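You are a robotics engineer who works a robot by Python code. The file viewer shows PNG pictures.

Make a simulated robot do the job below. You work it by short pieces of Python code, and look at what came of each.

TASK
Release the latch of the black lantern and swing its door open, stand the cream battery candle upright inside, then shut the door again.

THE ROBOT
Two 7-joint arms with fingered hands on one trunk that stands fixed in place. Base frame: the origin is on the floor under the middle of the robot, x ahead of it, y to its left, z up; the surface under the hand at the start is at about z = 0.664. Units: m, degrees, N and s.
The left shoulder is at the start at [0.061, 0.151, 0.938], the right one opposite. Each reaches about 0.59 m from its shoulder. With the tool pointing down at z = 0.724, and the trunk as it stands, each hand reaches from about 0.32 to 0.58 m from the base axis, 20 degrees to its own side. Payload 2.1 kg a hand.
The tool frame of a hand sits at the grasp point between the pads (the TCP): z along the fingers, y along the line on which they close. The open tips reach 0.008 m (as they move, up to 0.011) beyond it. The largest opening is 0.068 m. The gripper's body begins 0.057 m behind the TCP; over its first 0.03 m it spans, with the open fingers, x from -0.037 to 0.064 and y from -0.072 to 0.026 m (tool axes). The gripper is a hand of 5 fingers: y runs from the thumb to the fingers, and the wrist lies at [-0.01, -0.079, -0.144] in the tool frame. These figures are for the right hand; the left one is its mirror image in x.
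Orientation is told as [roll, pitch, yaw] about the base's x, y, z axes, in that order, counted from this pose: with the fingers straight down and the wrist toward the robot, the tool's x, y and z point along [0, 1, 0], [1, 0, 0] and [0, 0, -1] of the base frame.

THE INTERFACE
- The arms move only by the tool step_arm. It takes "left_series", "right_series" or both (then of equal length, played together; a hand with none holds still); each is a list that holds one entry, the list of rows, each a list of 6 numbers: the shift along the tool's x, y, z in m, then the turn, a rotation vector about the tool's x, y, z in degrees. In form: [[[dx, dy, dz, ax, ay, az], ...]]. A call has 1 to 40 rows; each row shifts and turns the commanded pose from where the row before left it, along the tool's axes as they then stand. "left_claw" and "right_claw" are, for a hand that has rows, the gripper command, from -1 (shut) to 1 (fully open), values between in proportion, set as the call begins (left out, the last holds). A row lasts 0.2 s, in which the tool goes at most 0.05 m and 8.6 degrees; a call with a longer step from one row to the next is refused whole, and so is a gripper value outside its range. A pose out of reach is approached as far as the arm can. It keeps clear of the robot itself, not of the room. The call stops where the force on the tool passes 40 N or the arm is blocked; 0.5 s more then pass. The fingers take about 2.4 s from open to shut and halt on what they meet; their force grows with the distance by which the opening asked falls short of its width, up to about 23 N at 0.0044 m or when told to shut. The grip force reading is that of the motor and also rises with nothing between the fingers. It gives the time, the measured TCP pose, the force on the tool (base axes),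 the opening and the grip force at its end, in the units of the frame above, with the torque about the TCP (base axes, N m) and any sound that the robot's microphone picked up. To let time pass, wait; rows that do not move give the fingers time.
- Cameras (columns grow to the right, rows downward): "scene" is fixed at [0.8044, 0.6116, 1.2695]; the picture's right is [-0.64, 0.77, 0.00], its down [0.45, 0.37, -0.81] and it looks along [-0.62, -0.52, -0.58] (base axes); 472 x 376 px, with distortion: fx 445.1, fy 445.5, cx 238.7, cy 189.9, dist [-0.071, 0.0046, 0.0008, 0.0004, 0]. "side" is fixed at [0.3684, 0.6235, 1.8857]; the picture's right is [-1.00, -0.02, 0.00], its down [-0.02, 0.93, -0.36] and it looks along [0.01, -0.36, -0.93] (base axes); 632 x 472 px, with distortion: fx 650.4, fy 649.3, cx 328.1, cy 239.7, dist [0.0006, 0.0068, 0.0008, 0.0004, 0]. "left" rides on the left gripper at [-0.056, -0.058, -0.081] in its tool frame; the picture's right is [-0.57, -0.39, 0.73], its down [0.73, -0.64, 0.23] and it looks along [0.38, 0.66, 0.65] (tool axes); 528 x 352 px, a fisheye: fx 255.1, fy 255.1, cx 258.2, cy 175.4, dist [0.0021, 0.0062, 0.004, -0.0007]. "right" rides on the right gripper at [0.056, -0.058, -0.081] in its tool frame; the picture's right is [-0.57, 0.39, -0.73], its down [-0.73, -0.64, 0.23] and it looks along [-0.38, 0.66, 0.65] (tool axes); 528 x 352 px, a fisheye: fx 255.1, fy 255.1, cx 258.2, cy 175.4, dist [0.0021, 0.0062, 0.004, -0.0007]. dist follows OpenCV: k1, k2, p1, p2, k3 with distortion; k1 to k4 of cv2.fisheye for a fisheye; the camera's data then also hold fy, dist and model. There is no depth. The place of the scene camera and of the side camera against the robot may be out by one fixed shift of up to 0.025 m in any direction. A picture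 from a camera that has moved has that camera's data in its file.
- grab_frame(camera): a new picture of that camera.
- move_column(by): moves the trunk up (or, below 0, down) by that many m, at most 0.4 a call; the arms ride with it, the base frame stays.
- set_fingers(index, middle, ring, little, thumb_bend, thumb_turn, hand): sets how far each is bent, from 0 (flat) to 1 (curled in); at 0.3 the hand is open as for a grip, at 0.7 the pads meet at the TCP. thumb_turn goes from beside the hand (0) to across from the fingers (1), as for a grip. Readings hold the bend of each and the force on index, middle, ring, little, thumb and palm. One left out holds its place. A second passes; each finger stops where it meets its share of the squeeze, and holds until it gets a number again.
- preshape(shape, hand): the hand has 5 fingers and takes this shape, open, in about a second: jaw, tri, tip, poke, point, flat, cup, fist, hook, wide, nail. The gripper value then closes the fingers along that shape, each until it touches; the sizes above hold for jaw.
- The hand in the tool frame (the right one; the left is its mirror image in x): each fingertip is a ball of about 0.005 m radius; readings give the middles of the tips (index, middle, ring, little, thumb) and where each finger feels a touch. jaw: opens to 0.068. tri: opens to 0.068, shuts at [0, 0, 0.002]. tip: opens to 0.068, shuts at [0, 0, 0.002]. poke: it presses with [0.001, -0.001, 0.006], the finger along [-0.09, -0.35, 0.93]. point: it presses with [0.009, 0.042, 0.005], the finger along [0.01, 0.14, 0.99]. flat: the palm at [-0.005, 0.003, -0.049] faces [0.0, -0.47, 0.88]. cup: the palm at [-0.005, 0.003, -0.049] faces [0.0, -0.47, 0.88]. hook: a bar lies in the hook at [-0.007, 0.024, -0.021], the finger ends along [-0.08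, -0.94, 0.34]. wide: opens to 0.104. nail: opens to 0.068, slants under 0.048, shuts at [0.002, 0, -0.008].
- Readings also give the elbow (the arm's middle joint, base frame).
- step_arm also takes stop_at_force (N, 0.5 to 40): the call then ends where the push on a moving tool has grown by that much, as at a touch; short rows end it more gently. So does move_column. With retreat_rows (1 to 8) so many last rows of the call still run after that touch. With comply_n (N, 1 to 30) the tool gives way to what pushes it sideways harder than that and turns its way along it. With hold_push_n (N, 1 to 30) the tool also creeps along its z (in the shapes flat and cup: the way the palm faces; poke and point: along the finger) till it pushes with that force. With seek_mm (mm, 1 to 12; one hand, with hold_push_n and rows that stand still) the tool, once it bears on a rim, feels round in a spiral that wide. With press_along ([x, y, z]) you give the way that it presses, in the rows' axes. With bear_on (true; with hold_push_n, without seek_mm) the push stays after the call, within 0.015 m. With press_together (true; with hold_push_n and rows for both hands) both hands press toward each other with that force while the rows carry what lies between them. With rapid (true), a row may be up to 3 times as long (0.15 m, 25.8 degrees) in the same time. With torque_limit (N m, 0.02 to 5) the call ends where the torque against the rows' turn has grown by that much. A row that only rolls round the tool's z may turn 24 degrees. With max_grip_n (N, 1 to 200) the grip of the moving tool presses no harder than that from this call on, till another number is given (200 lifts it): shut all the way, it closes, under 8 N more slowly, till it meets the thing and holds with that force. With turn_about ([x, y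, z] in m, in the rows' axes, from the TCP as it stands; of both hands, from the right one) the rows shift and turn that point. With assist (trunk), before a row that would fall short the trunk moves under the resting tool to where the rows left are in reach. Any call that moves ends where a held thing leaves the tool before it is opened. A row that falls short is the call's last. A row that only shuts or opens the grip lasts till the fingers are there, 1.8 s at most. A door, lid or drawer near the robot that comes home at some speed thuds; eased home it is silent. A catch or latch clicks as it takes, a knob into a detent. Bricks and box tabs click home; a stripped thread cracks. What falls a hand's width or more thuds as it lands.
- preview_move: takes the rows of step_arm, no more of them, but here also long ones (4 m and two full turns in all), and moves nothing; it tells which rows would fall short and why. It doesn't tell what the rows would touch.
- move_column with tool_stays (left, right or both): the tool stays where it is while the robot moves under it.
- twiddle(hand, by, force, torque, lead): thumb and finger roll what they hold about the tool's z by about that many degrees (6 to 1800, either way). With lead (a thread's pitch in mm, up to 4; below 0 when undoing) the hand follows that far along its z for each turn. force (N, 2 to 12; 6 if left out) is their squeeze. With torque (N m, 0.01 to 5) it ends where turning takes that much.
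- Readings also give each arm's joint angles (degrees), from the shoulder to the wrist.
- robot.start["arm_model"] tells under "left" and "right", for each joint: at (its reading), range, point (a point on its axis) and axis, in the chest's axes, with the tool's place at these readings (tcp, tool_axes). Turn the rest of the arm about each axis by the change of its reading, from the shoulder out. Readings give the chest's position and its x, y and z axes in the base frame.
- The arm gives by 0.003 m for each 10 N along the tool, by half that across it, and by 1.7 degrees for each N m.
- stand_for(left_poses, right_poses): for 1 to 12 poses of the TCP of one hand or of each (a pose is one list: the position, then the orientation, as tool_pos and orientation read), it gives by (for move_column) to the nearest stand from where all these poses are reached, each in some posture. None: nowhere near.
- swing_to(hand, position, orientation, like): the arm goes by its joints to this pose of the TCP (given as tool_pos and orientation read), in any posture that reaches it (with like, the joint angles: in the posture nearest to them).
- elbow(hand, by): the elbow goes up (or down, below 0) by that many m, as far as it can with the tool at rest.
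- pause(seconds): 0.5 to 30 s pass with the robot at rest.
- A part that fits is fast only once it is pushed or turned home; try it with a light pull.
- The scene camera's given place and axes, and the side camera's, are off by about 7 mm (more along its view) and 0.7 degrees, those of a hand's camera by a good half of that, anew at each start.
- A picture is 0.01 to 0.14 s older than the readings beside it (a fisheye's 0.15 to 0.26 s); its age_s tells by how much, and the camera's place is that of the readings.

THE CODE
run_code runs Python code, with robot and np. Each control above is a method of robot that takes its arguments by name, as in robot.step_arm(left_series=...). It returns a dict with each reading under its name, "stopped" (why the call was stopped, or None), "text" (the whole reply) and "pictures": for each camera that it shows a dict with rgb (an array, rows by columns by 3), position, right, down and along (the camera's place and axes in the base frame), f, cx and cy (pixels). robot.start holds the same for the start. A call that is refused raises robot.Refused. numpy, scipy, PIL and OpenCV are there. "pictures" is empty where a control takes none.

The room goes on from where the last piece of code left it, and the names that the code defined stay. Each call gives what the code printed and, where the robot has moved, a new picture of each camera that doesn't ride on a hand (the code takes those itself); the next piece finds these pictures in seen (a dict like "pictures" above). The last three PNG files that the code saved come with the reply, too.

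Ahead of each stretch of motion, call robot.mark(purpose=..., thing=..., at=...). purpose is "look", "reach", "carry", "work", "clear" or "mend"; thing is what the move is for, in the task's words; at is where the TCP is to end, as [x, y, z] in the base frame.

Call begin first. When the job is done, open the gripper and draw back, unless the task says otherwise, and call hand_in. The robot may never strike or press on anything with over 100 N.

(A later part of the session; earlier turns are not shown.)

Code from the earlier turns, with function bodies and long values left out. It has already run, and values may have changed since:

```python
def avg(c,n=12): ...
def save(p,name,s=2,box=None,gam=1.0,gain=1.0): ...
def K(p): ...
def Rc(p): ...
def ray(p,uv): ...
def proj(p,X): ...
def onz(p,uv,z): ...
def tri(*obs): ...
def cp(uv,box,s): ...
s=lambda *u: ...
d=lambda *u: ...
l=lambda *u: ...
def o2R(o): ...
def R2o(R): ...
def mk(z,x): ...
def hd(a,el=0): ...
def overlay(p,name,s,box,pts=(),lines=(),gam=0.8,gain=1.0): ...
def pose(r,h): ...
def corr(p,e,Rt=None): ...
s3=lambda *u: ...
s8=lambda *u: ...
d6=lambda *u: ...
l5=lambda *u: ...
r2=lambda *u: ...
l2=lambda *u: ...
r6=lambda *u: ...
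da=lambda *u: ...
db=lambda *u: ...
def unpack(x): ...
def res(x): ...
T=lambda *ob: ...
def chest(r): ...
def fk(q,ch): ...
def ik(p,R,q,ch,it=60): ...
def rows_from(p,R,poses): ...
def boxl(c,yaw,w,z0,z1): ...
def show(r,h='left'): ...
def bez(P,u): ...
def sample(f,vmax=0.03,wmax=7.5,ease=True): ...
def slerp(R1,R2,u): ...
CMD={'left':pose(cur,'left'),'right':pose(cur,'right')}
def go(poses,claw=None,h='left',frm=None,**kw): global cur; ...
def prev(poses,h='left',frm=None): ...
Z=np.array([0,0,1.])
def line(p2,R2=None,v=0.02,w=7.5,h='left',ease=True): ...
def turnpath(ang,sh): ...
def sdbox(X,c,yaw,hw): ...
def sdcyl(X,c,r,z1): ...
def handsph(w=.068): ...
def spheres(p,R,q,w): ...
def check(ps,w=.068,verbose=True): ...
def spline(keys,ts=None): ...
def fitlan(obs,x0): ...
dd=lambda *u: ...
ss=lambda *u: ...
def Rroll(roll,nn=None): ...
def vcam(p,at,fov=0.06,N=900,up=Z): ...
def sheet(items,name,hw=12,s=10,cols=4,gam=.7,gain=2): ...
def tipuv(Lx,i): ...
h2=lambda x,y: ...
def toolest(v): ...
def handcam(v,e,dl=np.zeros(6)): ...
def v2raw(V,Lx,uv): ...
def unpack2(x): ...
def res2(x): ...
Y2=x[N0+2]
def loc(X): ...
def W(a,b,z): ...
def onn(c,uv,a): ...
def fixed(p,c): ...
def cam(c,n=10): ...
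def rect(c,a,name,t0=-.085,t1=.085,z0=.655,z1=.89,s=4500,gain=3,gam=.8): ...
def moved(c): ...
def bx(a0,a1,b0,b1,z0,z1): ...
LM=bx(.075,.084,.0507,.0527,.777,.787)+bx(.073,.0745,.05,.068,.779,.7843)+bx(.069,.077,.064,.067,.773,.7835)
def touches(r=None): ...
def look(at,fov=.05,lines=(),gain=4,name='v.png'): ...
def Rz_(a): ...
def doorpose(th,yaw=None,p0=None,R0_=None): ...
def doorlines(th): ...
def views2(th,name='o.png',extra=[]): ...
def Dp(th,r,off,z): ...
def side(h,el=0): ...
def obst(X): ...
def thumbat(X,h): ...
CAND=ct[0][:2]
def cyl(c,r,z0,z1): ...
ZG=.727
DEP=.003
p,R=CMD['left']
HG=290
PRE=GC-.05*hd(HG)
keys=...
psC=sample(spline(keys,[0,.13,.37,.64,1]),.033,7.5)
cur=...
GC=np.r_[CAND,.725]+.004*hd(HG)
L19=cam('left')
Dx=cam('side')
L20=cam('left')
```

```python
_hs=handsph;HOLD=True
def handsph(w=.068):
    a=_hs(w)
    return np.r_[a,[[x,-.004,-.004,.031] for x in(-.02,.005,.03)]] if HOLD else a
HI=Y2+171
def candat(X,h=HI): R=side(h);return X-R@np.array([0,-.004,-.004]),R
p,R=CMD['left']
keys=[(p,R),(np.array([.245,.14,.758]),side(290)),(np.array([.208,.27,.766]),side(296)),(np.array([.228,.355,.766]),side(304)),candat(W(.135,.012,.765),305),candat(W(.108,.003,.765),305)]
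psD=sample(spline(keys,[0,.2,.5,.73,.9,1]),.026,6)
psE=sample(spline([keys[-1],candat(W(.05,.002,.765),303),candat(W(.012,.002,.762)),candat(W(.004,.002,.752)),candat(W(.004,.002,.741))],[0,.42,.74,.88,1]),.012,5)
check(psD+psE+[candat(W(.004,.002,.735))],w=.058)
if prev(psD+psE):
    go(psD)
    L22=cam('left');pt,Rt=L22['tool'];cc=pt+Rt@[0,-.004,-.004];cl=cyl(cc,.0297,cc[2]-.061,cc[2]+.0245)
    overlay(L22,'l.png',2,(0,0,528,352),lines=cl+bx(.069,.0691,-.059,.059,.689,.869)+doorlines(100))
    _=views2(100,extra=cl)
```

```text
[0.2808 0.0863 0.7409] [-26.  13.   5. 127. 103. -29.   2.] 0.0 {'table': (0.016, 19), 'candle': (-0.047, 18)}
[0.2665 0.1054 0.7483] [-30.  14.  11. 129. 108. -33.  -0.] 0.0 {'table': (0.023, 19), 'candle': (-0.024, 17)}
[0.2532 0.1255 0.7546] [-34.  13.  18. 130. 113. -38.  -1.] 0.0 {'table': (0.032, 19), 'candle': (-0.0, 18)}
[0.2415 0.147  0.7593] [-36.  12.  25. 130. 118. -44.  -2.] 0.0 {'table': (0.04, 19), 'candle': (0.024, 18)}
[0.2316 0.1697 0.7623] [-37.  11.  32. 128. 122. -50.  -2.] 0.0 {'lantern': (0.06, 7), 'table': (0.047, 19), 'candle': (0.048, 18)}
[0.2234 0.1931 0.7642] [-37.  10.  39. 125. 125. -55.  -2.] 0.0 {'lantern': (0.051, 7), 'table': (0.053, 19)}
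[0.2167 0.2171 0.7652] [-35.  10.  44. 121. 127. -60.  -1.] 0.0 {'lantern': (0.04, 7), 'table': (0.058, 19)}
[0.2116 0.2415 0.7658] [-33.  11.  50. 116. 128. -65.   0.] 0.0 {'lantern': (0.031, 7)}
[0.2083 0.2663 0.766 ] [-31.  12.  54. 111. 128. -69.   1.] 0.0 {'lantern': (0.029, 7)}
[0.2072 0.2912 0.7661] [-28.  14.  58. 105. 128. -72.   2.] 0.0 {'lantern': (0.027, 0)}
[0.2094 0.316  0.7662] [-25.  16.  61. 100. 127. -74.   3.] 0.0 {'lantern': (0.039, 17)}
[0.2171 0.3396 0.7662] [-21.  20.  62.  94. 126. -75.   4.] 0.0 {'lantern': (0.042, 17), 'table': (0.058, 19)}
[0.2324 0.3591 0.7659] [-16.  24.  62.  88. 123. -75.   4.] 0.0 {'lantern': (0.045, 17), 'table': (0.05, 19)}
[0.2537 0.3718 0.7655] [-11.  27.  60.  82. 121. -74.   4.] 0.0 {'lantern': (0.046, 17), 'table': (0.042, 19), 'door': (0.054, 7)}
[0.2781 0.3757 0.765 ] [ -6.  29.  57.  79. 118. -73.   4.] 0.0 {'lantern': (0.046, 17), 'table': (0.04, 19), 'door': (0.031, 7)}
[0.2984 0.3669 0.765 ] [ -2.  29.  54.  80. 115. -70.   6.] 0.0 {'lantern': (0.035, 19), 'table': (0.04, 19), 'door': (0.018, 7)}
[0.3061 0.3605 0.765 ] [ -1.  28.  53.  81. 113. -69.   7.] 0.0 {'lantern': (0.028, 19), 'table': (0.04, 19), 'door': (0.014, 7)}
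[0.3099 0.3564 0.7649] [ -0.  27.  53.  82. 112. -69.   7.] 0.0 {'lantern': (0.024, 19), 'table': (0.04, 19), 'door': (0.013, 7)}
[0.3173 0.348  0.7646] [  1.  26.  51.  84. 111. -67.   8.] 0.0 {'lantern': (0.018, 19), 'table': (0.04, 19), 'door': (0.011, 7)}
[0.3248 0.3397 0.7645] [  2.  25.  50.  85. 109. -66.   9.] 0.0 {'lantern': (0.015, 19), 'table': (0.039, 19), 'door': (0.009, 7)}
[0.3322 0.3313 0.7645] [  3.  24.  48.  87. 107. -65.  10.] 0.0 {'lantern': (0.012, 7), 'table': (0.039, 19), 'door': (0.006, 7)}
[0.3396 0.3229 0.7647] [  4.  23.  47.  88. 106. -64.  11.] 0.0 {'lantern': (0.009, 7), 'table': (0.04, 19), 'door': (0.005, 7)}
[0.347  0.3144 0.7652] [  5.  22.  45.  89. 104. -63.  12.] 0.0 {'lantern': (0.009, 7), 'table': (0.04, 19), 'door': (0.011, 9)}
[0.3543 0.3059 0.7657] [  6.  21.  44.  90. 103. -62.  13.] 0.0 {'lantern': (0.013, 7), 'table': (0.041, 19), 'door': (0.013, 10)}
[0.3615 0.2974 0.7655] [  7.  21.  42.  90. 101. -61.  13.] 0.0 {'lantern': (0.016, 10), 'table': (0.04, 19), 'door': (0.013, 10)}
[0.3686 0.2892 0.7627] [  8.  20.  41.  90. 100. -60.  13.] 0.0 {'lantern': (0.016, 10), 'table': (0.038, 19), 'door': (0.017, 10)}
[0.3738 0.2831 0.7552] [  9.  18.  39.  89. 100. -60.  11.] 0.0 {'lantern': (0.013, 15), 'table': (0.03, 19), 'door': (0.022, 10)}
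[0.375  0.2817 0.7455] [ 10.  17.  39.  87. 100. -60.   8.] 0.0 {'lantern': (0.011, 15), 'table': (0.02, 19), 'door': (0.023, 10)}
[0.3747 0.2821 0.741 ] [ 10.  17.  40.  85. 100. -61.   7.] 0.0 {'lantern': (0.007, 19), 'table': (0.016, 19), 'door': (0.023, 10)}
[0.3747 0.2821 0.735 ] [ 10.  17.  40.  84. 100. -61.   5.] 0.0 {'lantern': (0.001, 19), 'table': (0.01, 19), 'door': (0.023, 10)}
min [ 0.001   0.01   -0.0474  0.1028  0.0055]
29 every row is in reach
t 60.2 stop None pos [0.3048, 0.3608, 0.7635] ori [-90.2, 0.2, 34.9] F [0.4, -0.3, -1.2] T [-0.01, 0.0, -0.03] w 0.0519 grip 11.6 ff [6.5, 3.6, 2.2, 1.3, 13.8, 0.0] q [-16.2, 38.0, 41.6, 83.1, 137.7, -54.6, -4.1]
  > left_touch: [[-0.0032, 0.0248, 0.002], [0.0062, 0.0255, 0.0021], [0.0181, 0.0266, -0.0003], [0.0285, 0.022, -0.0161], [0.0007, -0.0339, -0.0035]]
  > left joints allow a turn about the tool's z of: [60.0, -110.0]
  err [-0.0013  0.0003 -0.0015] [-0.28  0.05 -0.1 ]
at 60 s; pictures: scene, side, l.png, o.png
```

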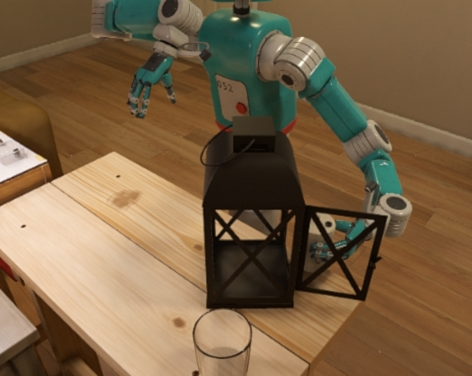

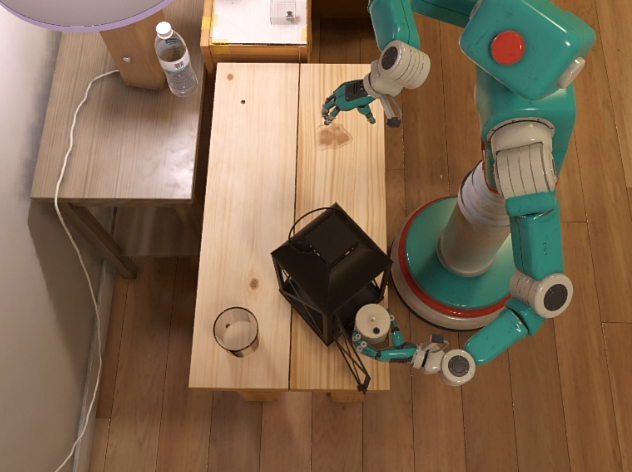

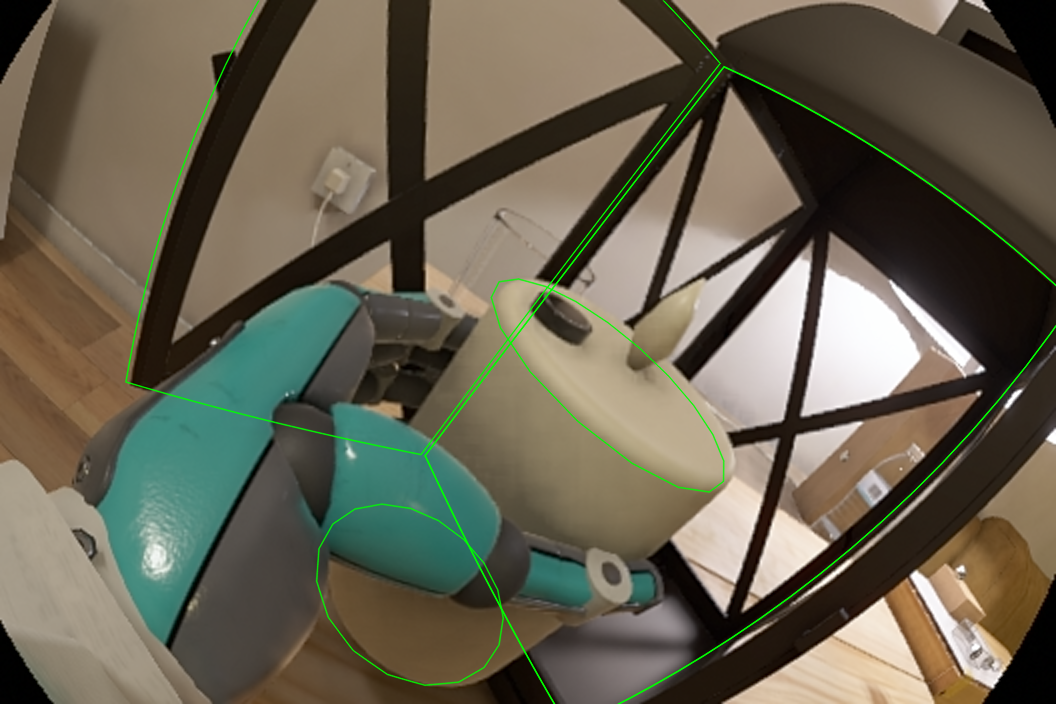

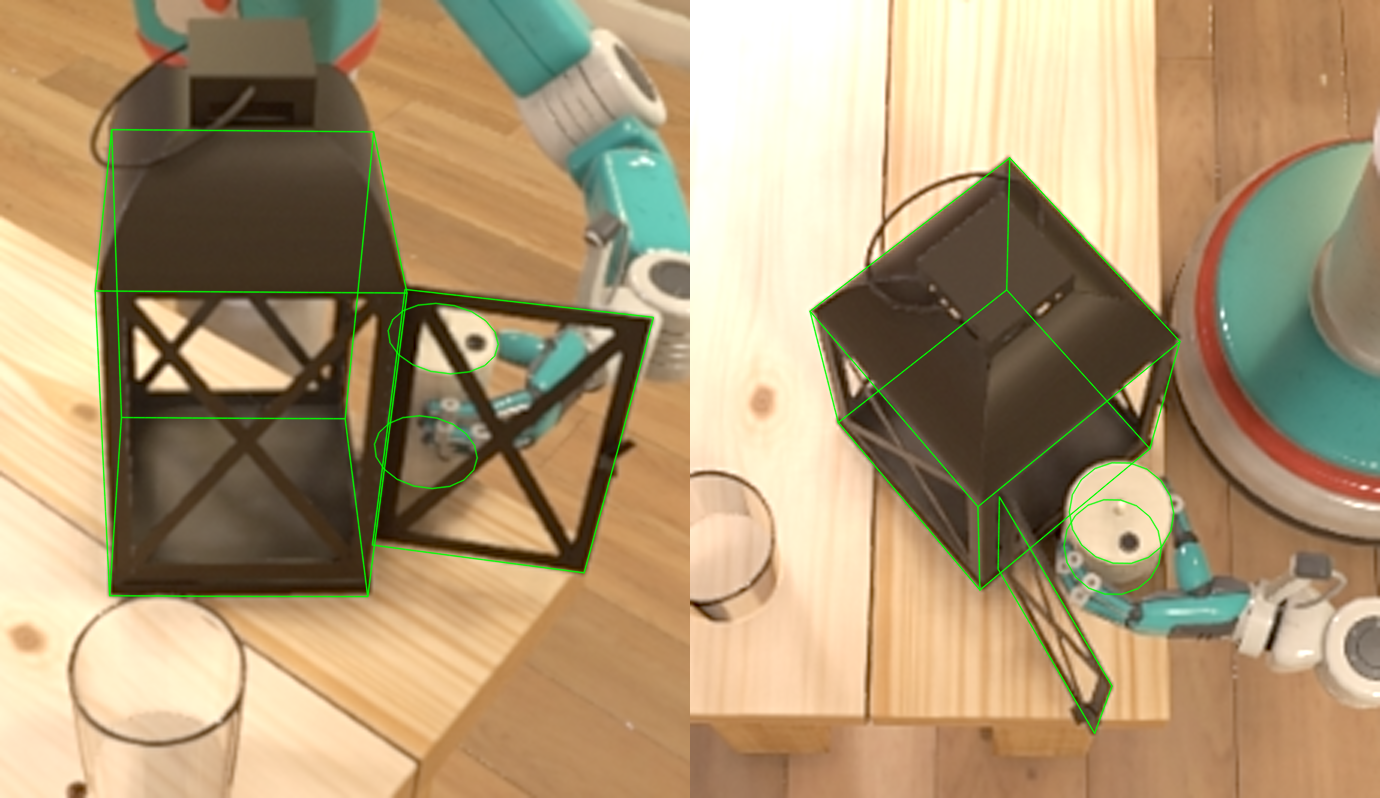

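```python
CAND0=CAND.copy();CAND=np.array([5.,5.])
psE=sample(spline([CMD['left'],candat(W(.05,.007,.765),303),candat(W(.013,.003,.762)),candat(W(.005,.002,.752)),candat(W(.005,.002,.741))],[0,.42,.74,.88,1]),.011,5)
check(psE,w=.058,verbose=False)
go(psE)
if not cur['stopped'] and np.linalg.norm(cur['left_contact_force'][:2])<2:
    go([candat(W(.005,.002,z)) for z in np.arange(.7398,.7335,-.0009)],stop_at_force=2.2)
touches()
L23=cam('left');pt,Rt=L23['tool'];cc=pt+Rt@[0,-.004,-.004];cl=cyl(cc,.0297,.675,.7605)
overlay(L23,'l.png',2,(0,0,528,352),lines=cl)
_=views2(100,extra=cl)
```

```text
min [0.007  0.016  6.5219 0.1032 0.01  ]
t 63.0 stop None pos [0.3743, 0.2838, 0.7399] ori [-89.9, 0.1, 31.8] F [-0.4, -0.2, -1.6] T [0.01, -0.02, -0.04] w 0.0508 grip 11.9 ff [6.4, 3.2, 2.5, 1.3, 13.2, 0.1] q [-3.1, 35.1, 21.3, 87.4, 131.1, -40.1, -5.0]
  > left_touch: [[-0.0034, 0.0254, 0.0018], [0.007, 0.0257, 0.0022], [0.0183, 0.0254, 0.0004], [0.0296, 0.0215, -0.0157], [-0.0003, -0.0339, -0.0027]]
  > left joints allow a turn about the tool's z of: [60.0, -130.0]
  err [ 0.0003  0.001  -0.0011] [0.03 0.14 0.06]
t 64.7 stop stopped in row 6 (left hand): the force on the tool changed by as much as was asked; the commanded pose now lies on the row's line, as far along as the tool got pos [0.3724, 0.2834, 0.735] ori [-89.9, 0.1, 31.7] F [0.7, 0.9, 1.1] T [0.07, -0.09, -0.04] w 0.0526 grip 12.2 ff [6.3, 3.2, 2.3, 1.4, 12.9, 0.0] q [-2.7, 34.5, 21.2, 86.4, 131.0, -40.8, -5.9]
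  > left_touch: [[-0.0037, 0.0245, 0.0012], [0.0076, 0.0252, 0.0032], [0.0176, 0.0253, -0.0002], [0.0293, 0.0237, -0.0108], [-0.0016, -0.0334, -0.0029]]
  > left joints allow a turn about the tool's z of: [60.0, -130.0]
  > stopped in row 6 (left hand): the force on the tool changed by as much as was asked; the commanded pose now lies on the row's line, as far along as the tool got
  err [-0.0016  0.0006  0.0006] [ 0.03  0.14 -0.04]
 tcp [ 0.0019 -0.0005  0.735 ] cmd [ 0.0019 -0.0005  0.735 ] idx [-0.006  -0.0265  0.7391] thumb [0.0068 0.0361 0.736 ] F [ 0.2252 -1.1177  1.1   ]
at 65 s; pictures: scene, side, l.png, o.png
```

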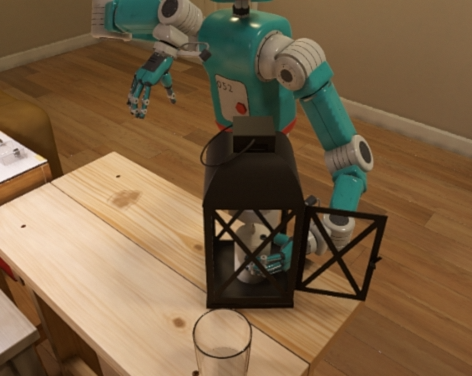

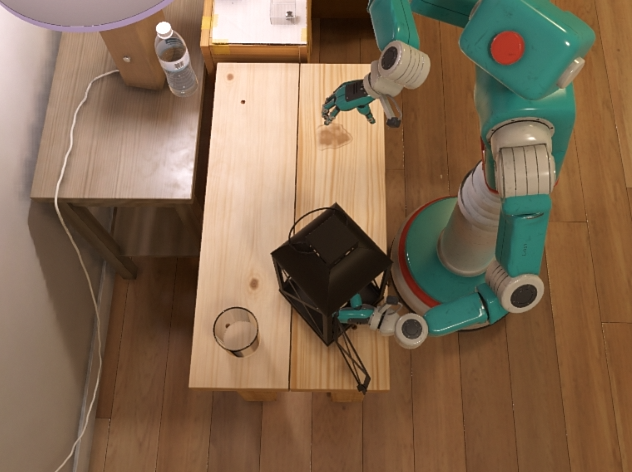

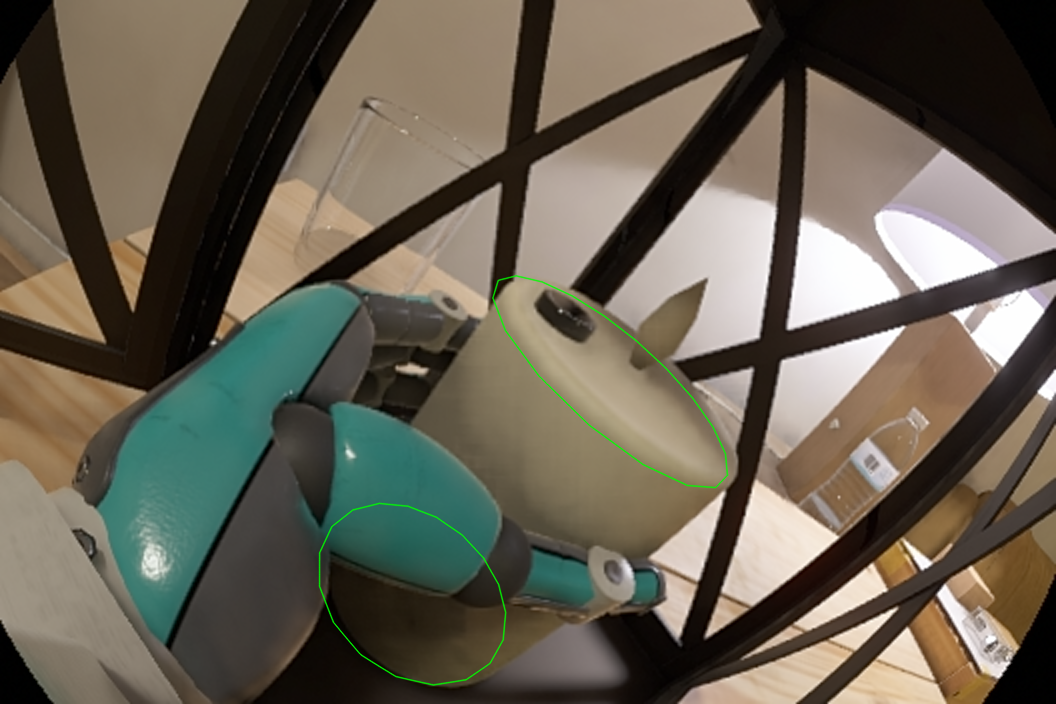

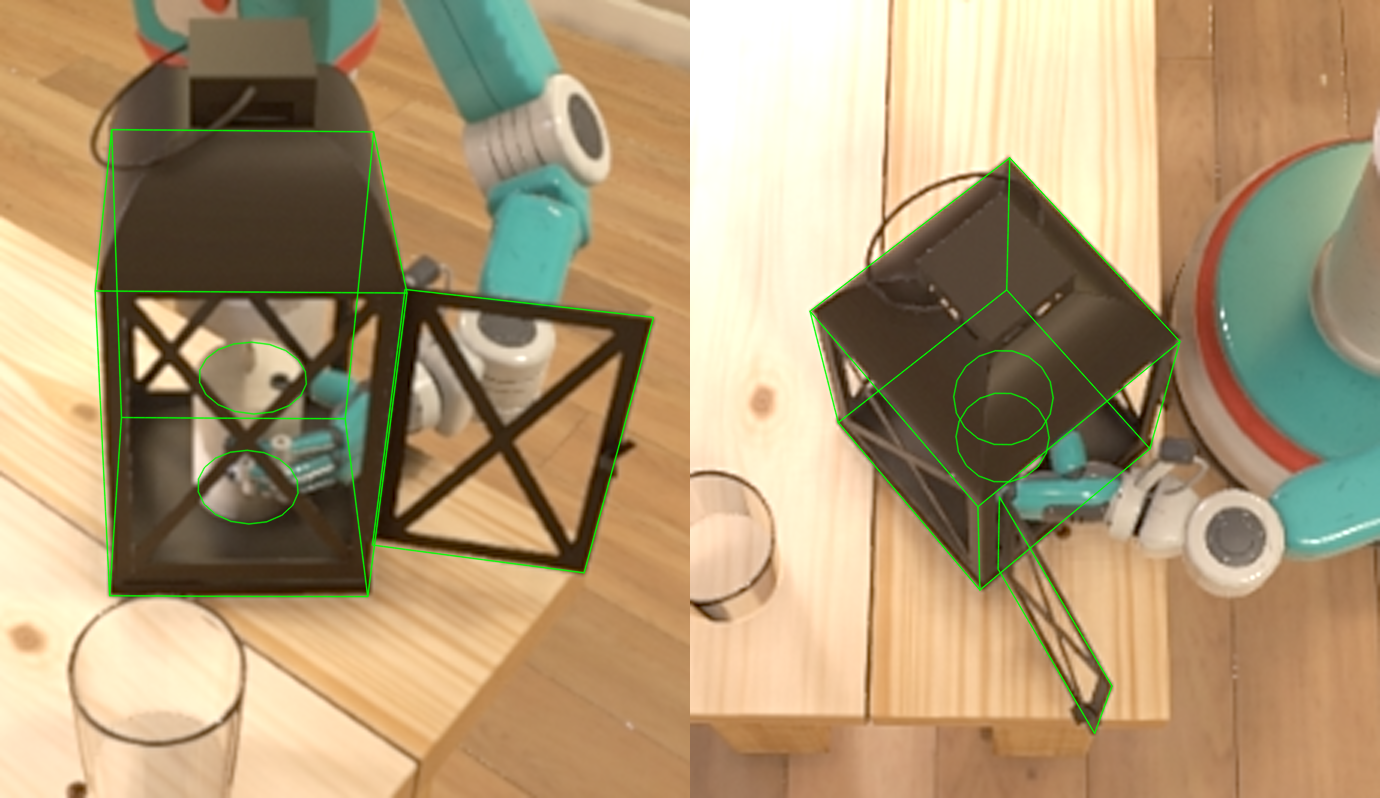

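```python
HOLD=False
CMD['left']=(candat(W(.005,.002,.7352))[0],side(HI))
CAND=W(.004,.003,0)[:2]
p1=W(.0015,.0035,.7358)
robot.mark(purpose='clear',thing='cream battery candle',at=[float(v) for v in W(.125,.006,.775)])
p0=CMD['left'][0]
go([(p0,side(HI)),(p0,side(HI)),(p0*.6+p1*.4,side(HI)),(p1,side(HI)),(p1,side(HI))],claw=.38);touches();print(cur['left_fingertips'])
psF=sample(spline([CMD['left'],(W(.03,.003,.741),side(305)),(W(.07,.005,.752),side(311)),(W(.125,.003,.778),side(318))],[0,.23,.55,1]),.014,5)
check(psF,w=.072)
L24=cam('left');cl=cyl(CAND,.0297,.675,.7605)
overlay(L24,'l.png',2,(0,0,528,352),lines=cl);
```

```text
t 66.4 stop None pos [0.3689, 0.2815, 0.7375] ori [-89.9, 0.2, 31.7] F [1.0, -0.5, -0.1] T [-0.01, 0.0, -0.03] w 0.0735 grip 0.0 ff [0.1, 0.1, 0.0, 0.0, 0.1, 0.0] q [-4.4, 34.3, 21.9, 88.4, 130.9, -40.2, -5.4]
  > left joints allow a turn about the tool's z of: [60.0, -140.0]
  err [-0.0008  0.001   0.0017] [-0.02  0.22 -0.04]
 tcp [0.0028 0.0034 0.7375] cmd [0.0015 0.0035 0.7358] idx [-0.005  -0.0356  0.7409] thumb [0.0096 0.0438 0.7379] F [-1.0314 -0.4315 -0.1   ]
[[-0.0035, 0.0397, 0.0015], [0.0066, 0.0406, 0.0009], [0.0183, 0.0411, -0.0002], [0.0283, 0.0377, -0.0128], [-0.0003, -0.0409, -0.0004]]
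[0.3655 0.2857 0.7369] [ -3.  32.  24.  87. 128. -42.  -4.] 0.0 {'lantern': (0.01, 11), 'table': (0.024, 14), 'candle': (0.004, 0), 'door': (0.021, 10)}
[0.3572 0.2959 0.7393] [ -5.  31.  28.  88. 126. -44.  -3.] 0.0 {'lantern': (0.009, 11), 'table': (0.029, 14), 'candle': (0.005, 0), 'door': (0.018, 10)}
[0.3484 0.3057 0.7419] [ -6.  30.  32.  89. 124. -45.  -1.] 0.0 {'lantern': (0.009, 5), 'table': (0.035, 13), 'candle': (0.011, 0), 'door': (0.016, 9)}
[0.3394 0.3152 0.745 ] [ -8.  28.  35.  90. 123. -46.   1.] 0.0 {'lantern': (0.007, 5), 'table': (0.039, 13), 'candle': (0.019, 0), 'door': (0.009, 7)}
[0.3304 0.3244 0.7487] [ -9.  27.  39.  92. 121. -46.   2.] 0.0 {'lantern': (0.007, 4), 'table': (0.045, 11), 'candle': (0.03, 0), 'door': (0.01, 7)}
[0.3218 0.3337 0.7531] [-11.  26.  42.  93. 120. -47.   4.] 0.0 {'lantern': (0.006, 4), 'table': (0.049, 11), 'candle': (0.041, 0), 'door': (0.013, 0)}
[0.3137 0.3431 0.7583] [-12.  25.  45.  95. 119. -48.   6.] 0.0 {'lantern': (0.012, 4), 'table': (0.054, 11), 'candle': (0.053, 4), 'door': (0.014, 0)}
[0.3061 0.3525 0.7639] [-12.  24.  48.  95. 118. -49.   8.] 0.0 {'lantern': (0.018, 4), 'table': (0.06, 11), 'door': (0.016, 0)}
[0.2987 0.362  0.7699] [-13.  24.  51.  96. 117. -49.  10.] 0.0 {'lantern': (0.025, 4), 'door': (0.018, 0)}
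[0.2923 0.3706 0.7755] [-13.  24.  54.  96. 116. -50.  11.] 0.0 {'lantern': (0.034, 4), 'door': (0.019, 0)}
[0.2895 0.3744 0.778 ] [-13.  24.  55.  96. 115. -51.  12.] 0.0 {'lantern': (0.038, 4), 'door': (0.02, 0)}
min [0.0065 0.0244 0.0042 0.1054 0.0092]
at 66 s; pictures: scene, side, l.png
```

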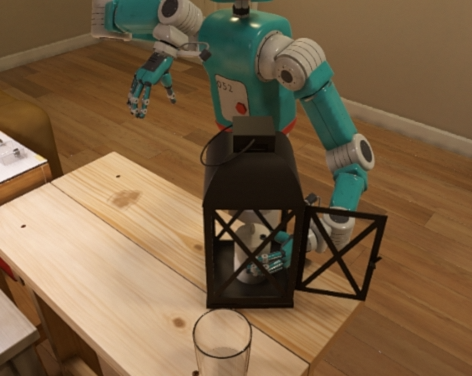

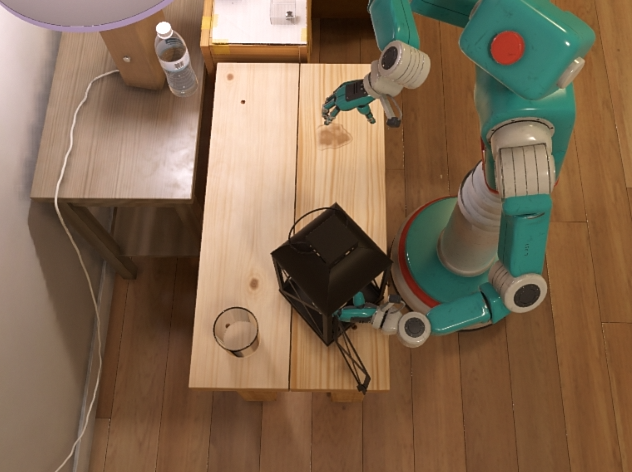

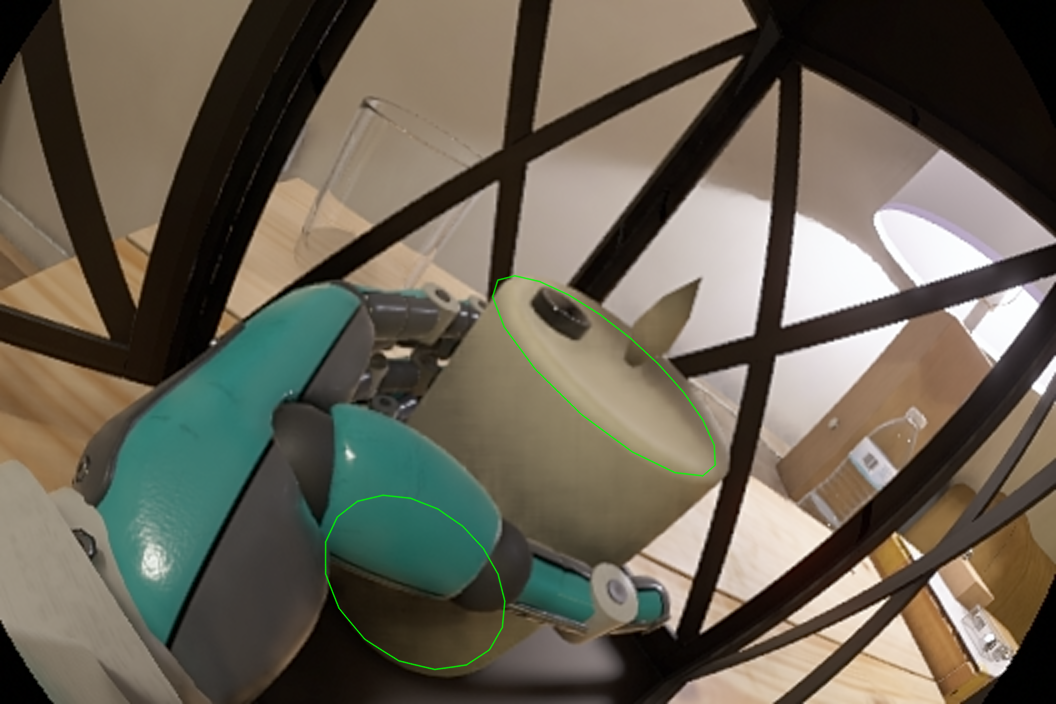

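```python
IDX=np.array([-.001,.038,.002])
def idxat(X,h): R=side(h);return X-R@IDX,R
psF=sample(spline([CMD['left'],(W(.03,.003,.741),side(305)),(W(.07,.004,.752),side(311)),(W(.125,.002,.778),side(318)),idxat(Dp(100,.134,-.03,.818),328)],[0,.14,.34,.62,1]),.016,5)
check(psF,w=.072,verbose=False)
if prev(psF):
    robot.mark(purpose='clear',thing='cream battery candle',at=[float(v) for v in psF[-1][0]])
    go(psF)
    robot.mark(purpose='reach',thing='door of the black lantern',at=[float(v) for v in idxat(Dp(100,.11,.012,.825),330)[0]])
    cur=robot.preshape(shape='tip',hand='left');show(cur);print(cur['left_fingertips'])
    L25=cam('left');overlay(L25,'l.png',2,(0,0,528,352),lines=cl+doorlines(100))
    _=views2(100,extra=cl)
```

```text
min [0.0075 0.0248 0.004  0.1057 0.0081]
15 every row is in reach
t 69.9 stop None pos [0.2547, 0.4436, 0.8182] ori [-89.9, -0.1, 58.0] F [0.1, -0.2, 0.0] T [-0.01, 0.01, 0.01] w 0.0735 grip 0.1 ff [0.0, 0.1, 0.0, 0.0, 0.0, 0.1] q [-33.0, 35.7, 62.1, 92.6, 138.5, -39.0, 6.8]
  > left joints allow a turn about the tool's z of: [80.0, -120.0]
  err [-0.0012  0.0006  0.0012] [0.14 0.03 0.  ]
t 70.8 stop None pos [0.255, 0.4436, 0.818] ori [-89.9, -0.1, 58.0] F [1.1, 0.1, -0.1] T [-0.03, 0.03, 0.02] w 0.0645 grip 0.2 ff [0.0, 0.0, 0.0, 0.1, 0.0, 0.1] q [-32.9, 35.7, 62.0, 92.6, 138.5, -39.0, 6.8]
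[[0.0004, 0.0385, 0.0027], [0.0059, -0.0018, -0.0291], [0.0173, -0.0054, -0.0332], [0.0236, -0.0054, -0.0373], [-0.0001, -0.0393, 0.0013]]
at 71 s; pictures: scene, side, l.png, o.png
```

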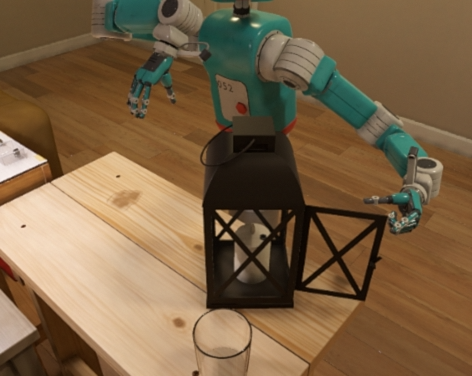

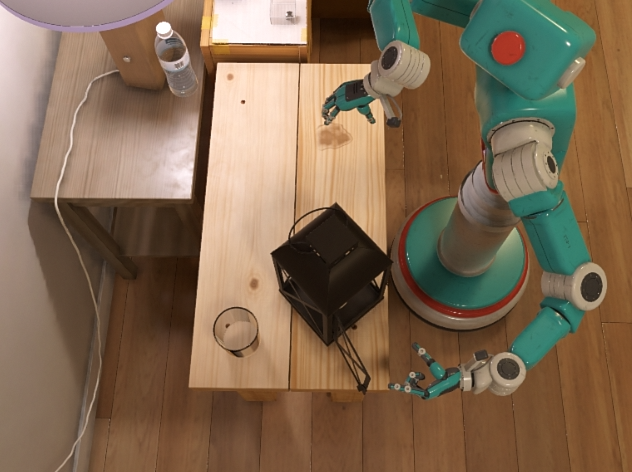

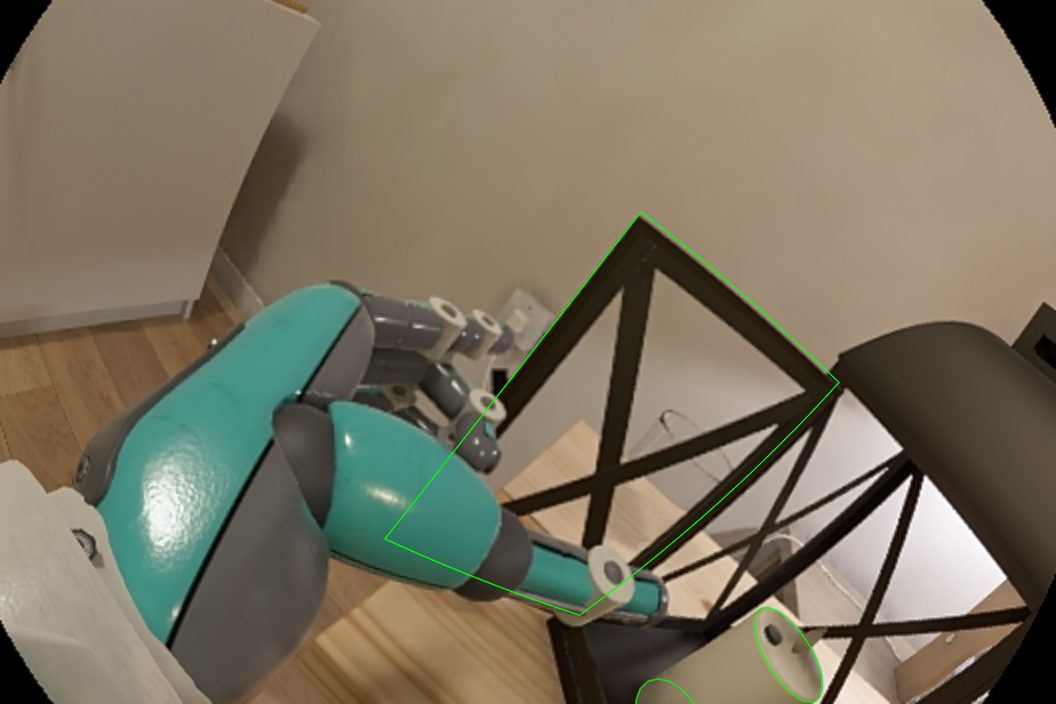

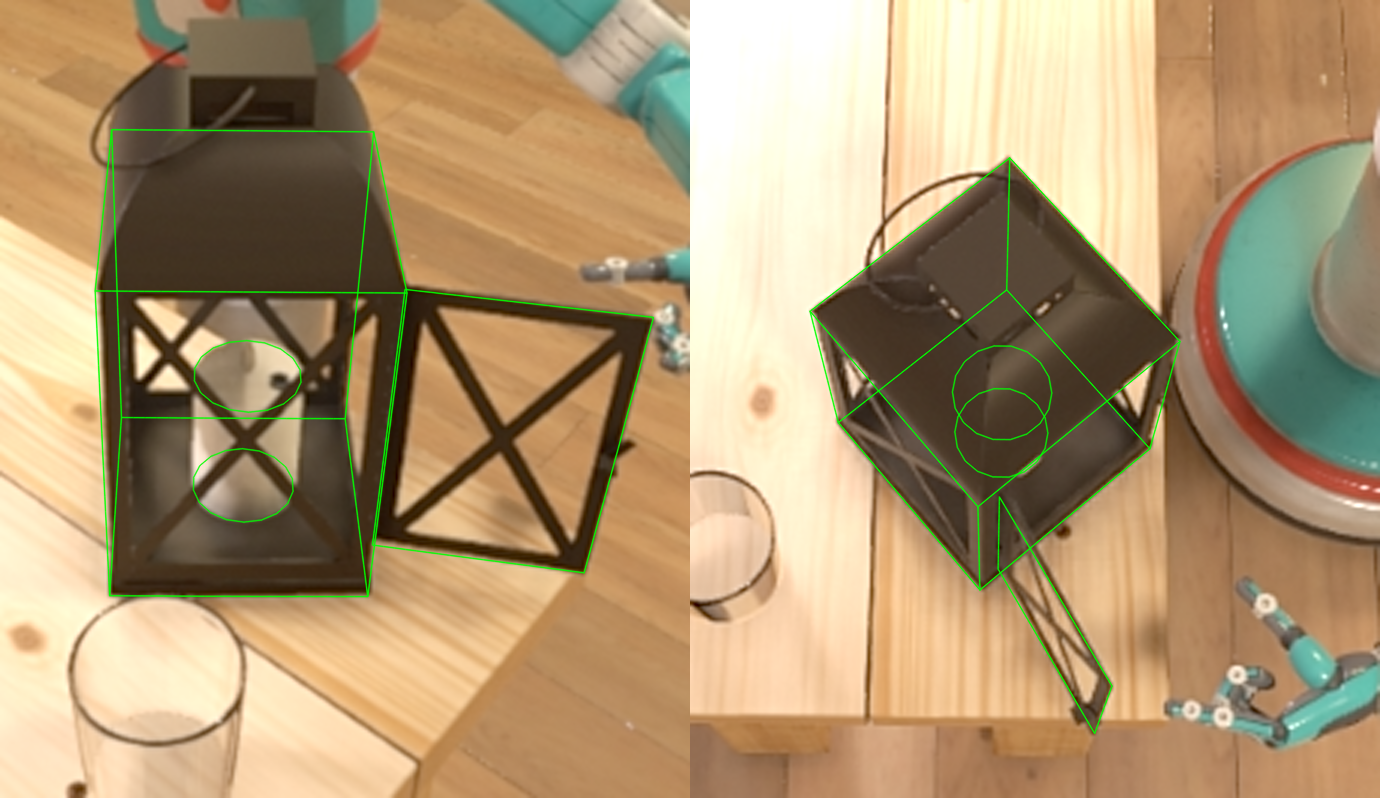

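```python
IDX=np.array([-.0005,.0385,.0023])
psG=sample(spline([CMD['left'],idxat(Dp(100,.134,.005,.824),320),idxat(Dp(100,.120,.016,.825),317),idxat(Dp(100,.108,.011,.825),316)],[0,.52,.8,1]),.011,5)
def closef(u):
    th=100-95*u
    return idxat(Dp(th,.108+.003*min(1,u*2),.011-.008*min(1,u*8),.825-.012*u),316-5*u)
psH=sample(closef,.011,5)
if prev(psG+psH):
    go(psG);touches()
    robot.mark(purpose='work',thing='door of the black lantern',at=[float(v) for v in idxat(Dp(0,.111,.003,.812),311)[0]])
    go(psH);touches()
L26,V26=look(W(.075,.055,.795),fov=.07,gain=3.5,lines=LM+doorlines(5),name='v1.png')
_=views2(5,extra=cl)
```

```text
27 every row is in reach
t 72.9 stop None pos [0.2964, 0.4479, 0.8254] ori [-90.1, 0.2, 46.1] F [0.7, 0.1, 0.2] T [0.04, -0.01, 0.03] w 0.0647 grip 0.0 ff [0.0, 0.1, 0.0, 0.1, 0.0, 0.0] q [-20.6, 49.5, 53.7, 74.2, 141.1, -52.3, 4.1]
  > left joints allow a turn about the tool's z of: [50.0, -100.0]
  err [-0.0015  0.0013  0.0009] [-0.21  0.07  0.1 ]
 tcp [ 0.1762 -0.0502  0.8254] cmd [ 0.1742 -0.0505  0.8245] idx [ 0.1771 -0.0888  0.8249] thumb [ 0.1712 -0.0112  0.8256] F [-0.381  -0.5957  0.2   ]
t 77.1 stop None pos [0.2469, 0.2892, 0.8149] ori [-89.8, 0.2, 41.4] F [-0.1, 0.6, 0.1] T [0.01, 0.02, 0.0] w 0.0647 grip 0.0 ff [0.0, 0.0, 0.0, 0.0, 0.0, 0.0] q [-39.5, 18.8, 53.7, 126.2, 128.4, -37.8, 12.3]
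  > left joints allow a turn about the tool's z of: [180.0, -180.0]
  err [-0.0027  0.0008  0.0024] [0.02 0.28 0.4 ]
 tcp [0.0882 0.0908 0.8149] cmd [0.0858 0.0893 0.8125] idx [0.086  0.0523 0.8144] thumb [0.0864 0.1301 0.8151] F [ 0.5199 -0.3158  0.1   ]
 est tool [0.0888 0.089  0.8139]
at 77 s; pictures: scene, side, v1.png, o.png
```

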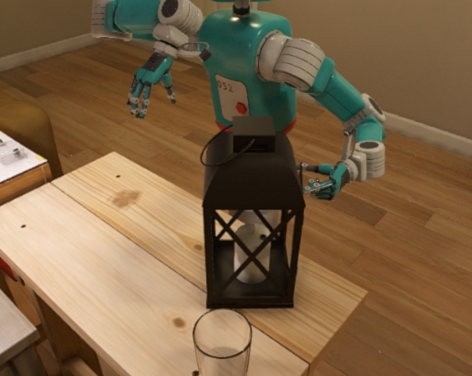

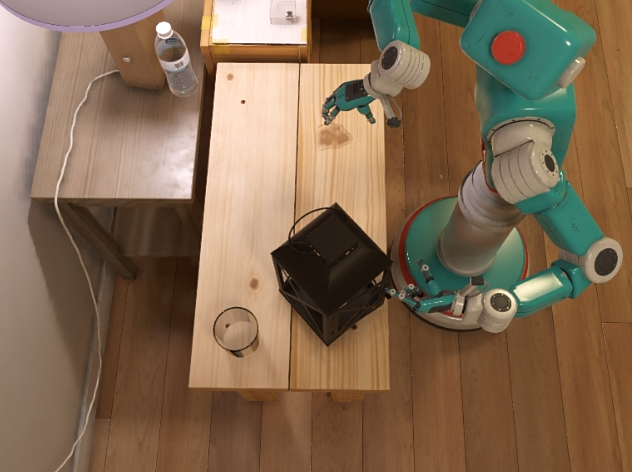

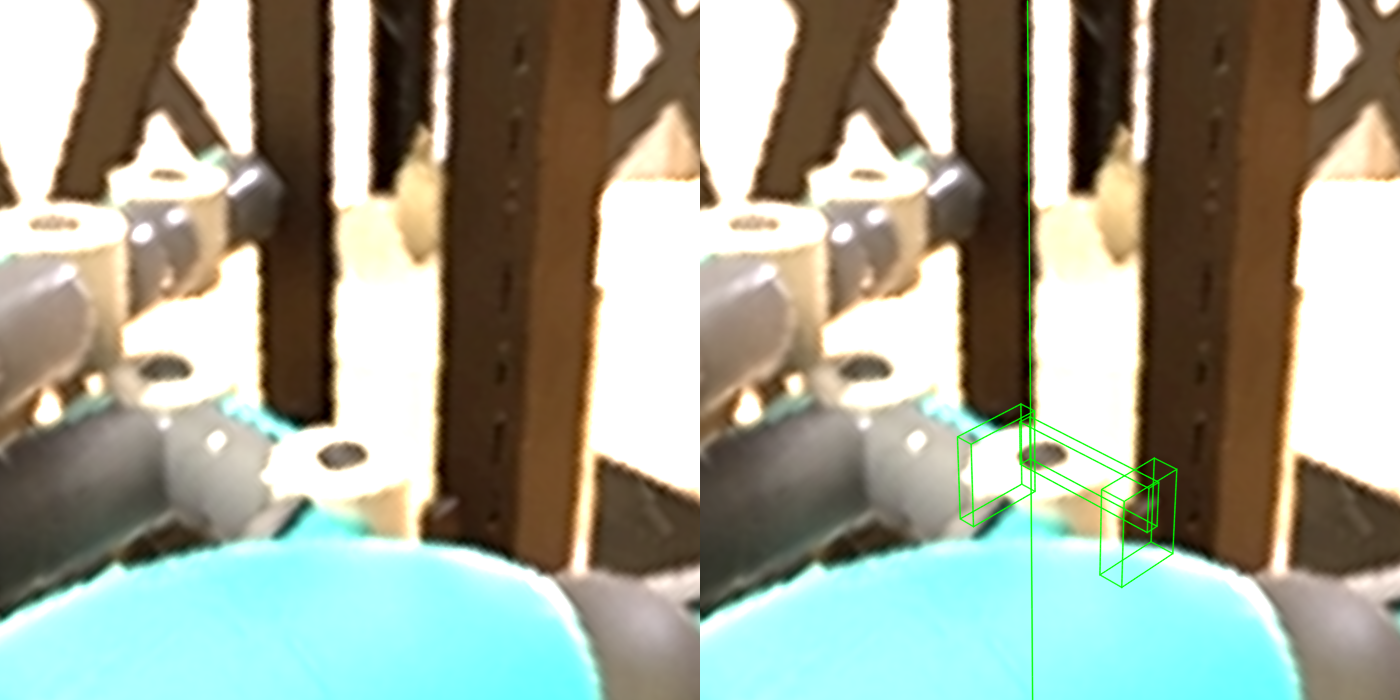

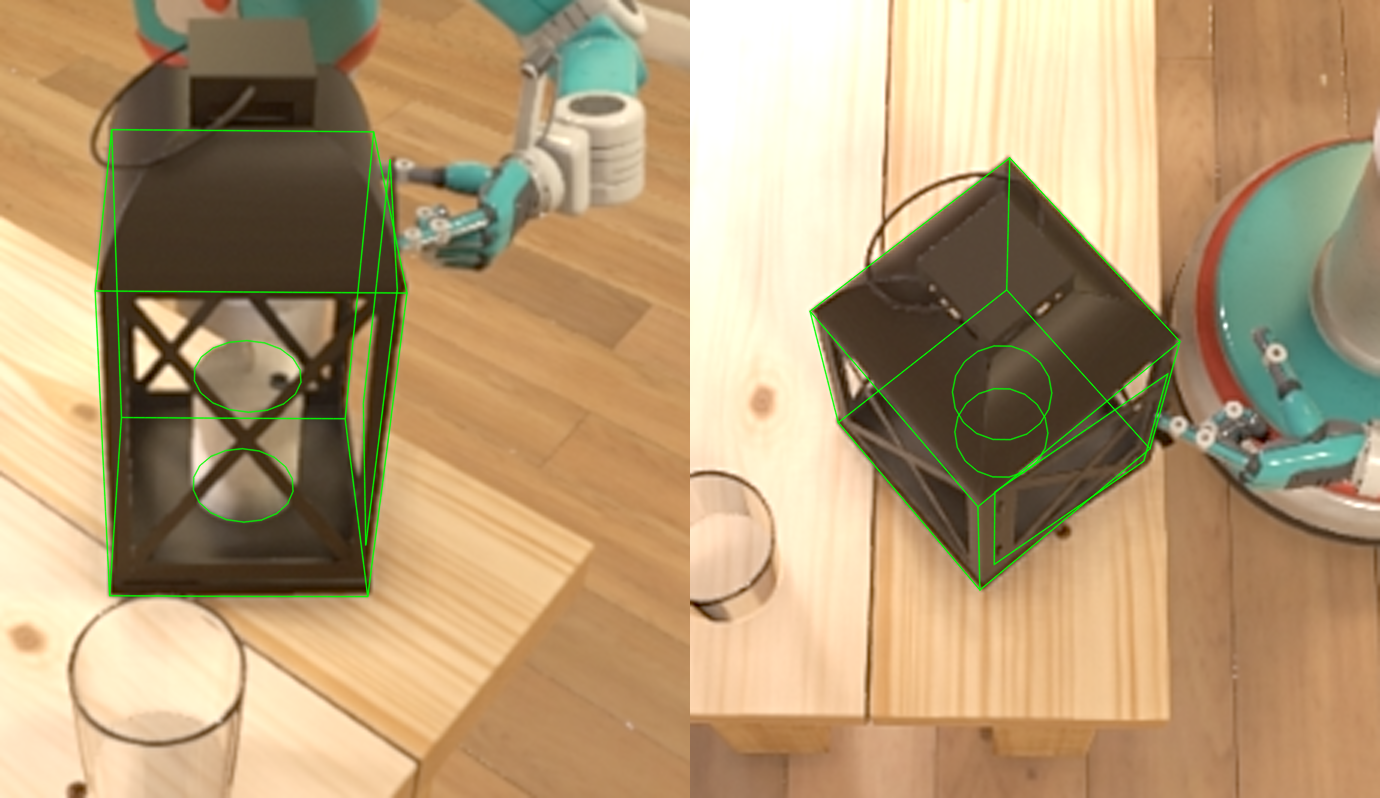

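```python
ps=[idxat(W(a,.0515,.8125),311) for a in (.082,.080,.078,.0762,.0748,.0737,.0728,.0720)]
go(ps,stop_at_force=2.2);touches()
L27,V27=look(W(.075,.055,.795),fov=.07,gain=3.5,lines=LM+doorlines(0),name='v1.png')
overlay(L27,'l.png',2,(0,0,528,352),lines=doorlines(0),gain=2);
```

```text
t 79.0 stop None pos [0.2554, 0.2807, 0.8138] ori [-89.8, 0.2, 41.3] F [0.3, 0.0, 0.1] T [0.02, 0.01, -0.05] w 0.0647 grip 0.1 ff [0.0, 0.0, 0.0, 0.0, 0.0, 0.0] q [-39.4, 19.5, 51.3, 128.2, 126.2, -34.6, 13.5]
  > left joints allow a turn about the tool's z of: [180.0, -180.0]
  err [-0.0013  0.0016  0.0018] [0.02 0.28 0.3 ]
 tcp [0.0762 0.09   0.8138] cmd [0.0741 0.09   0.812 ] idx [0.0739 0.0514 0.8133] thumb [0.0745 0.1292 0.814 ] F [-0.1958 -0.2273  0.1   ]
 est tool [0.077  0.0888 0.8134]
at 79 s; pictures: scene, side, v1.png, l.png
```

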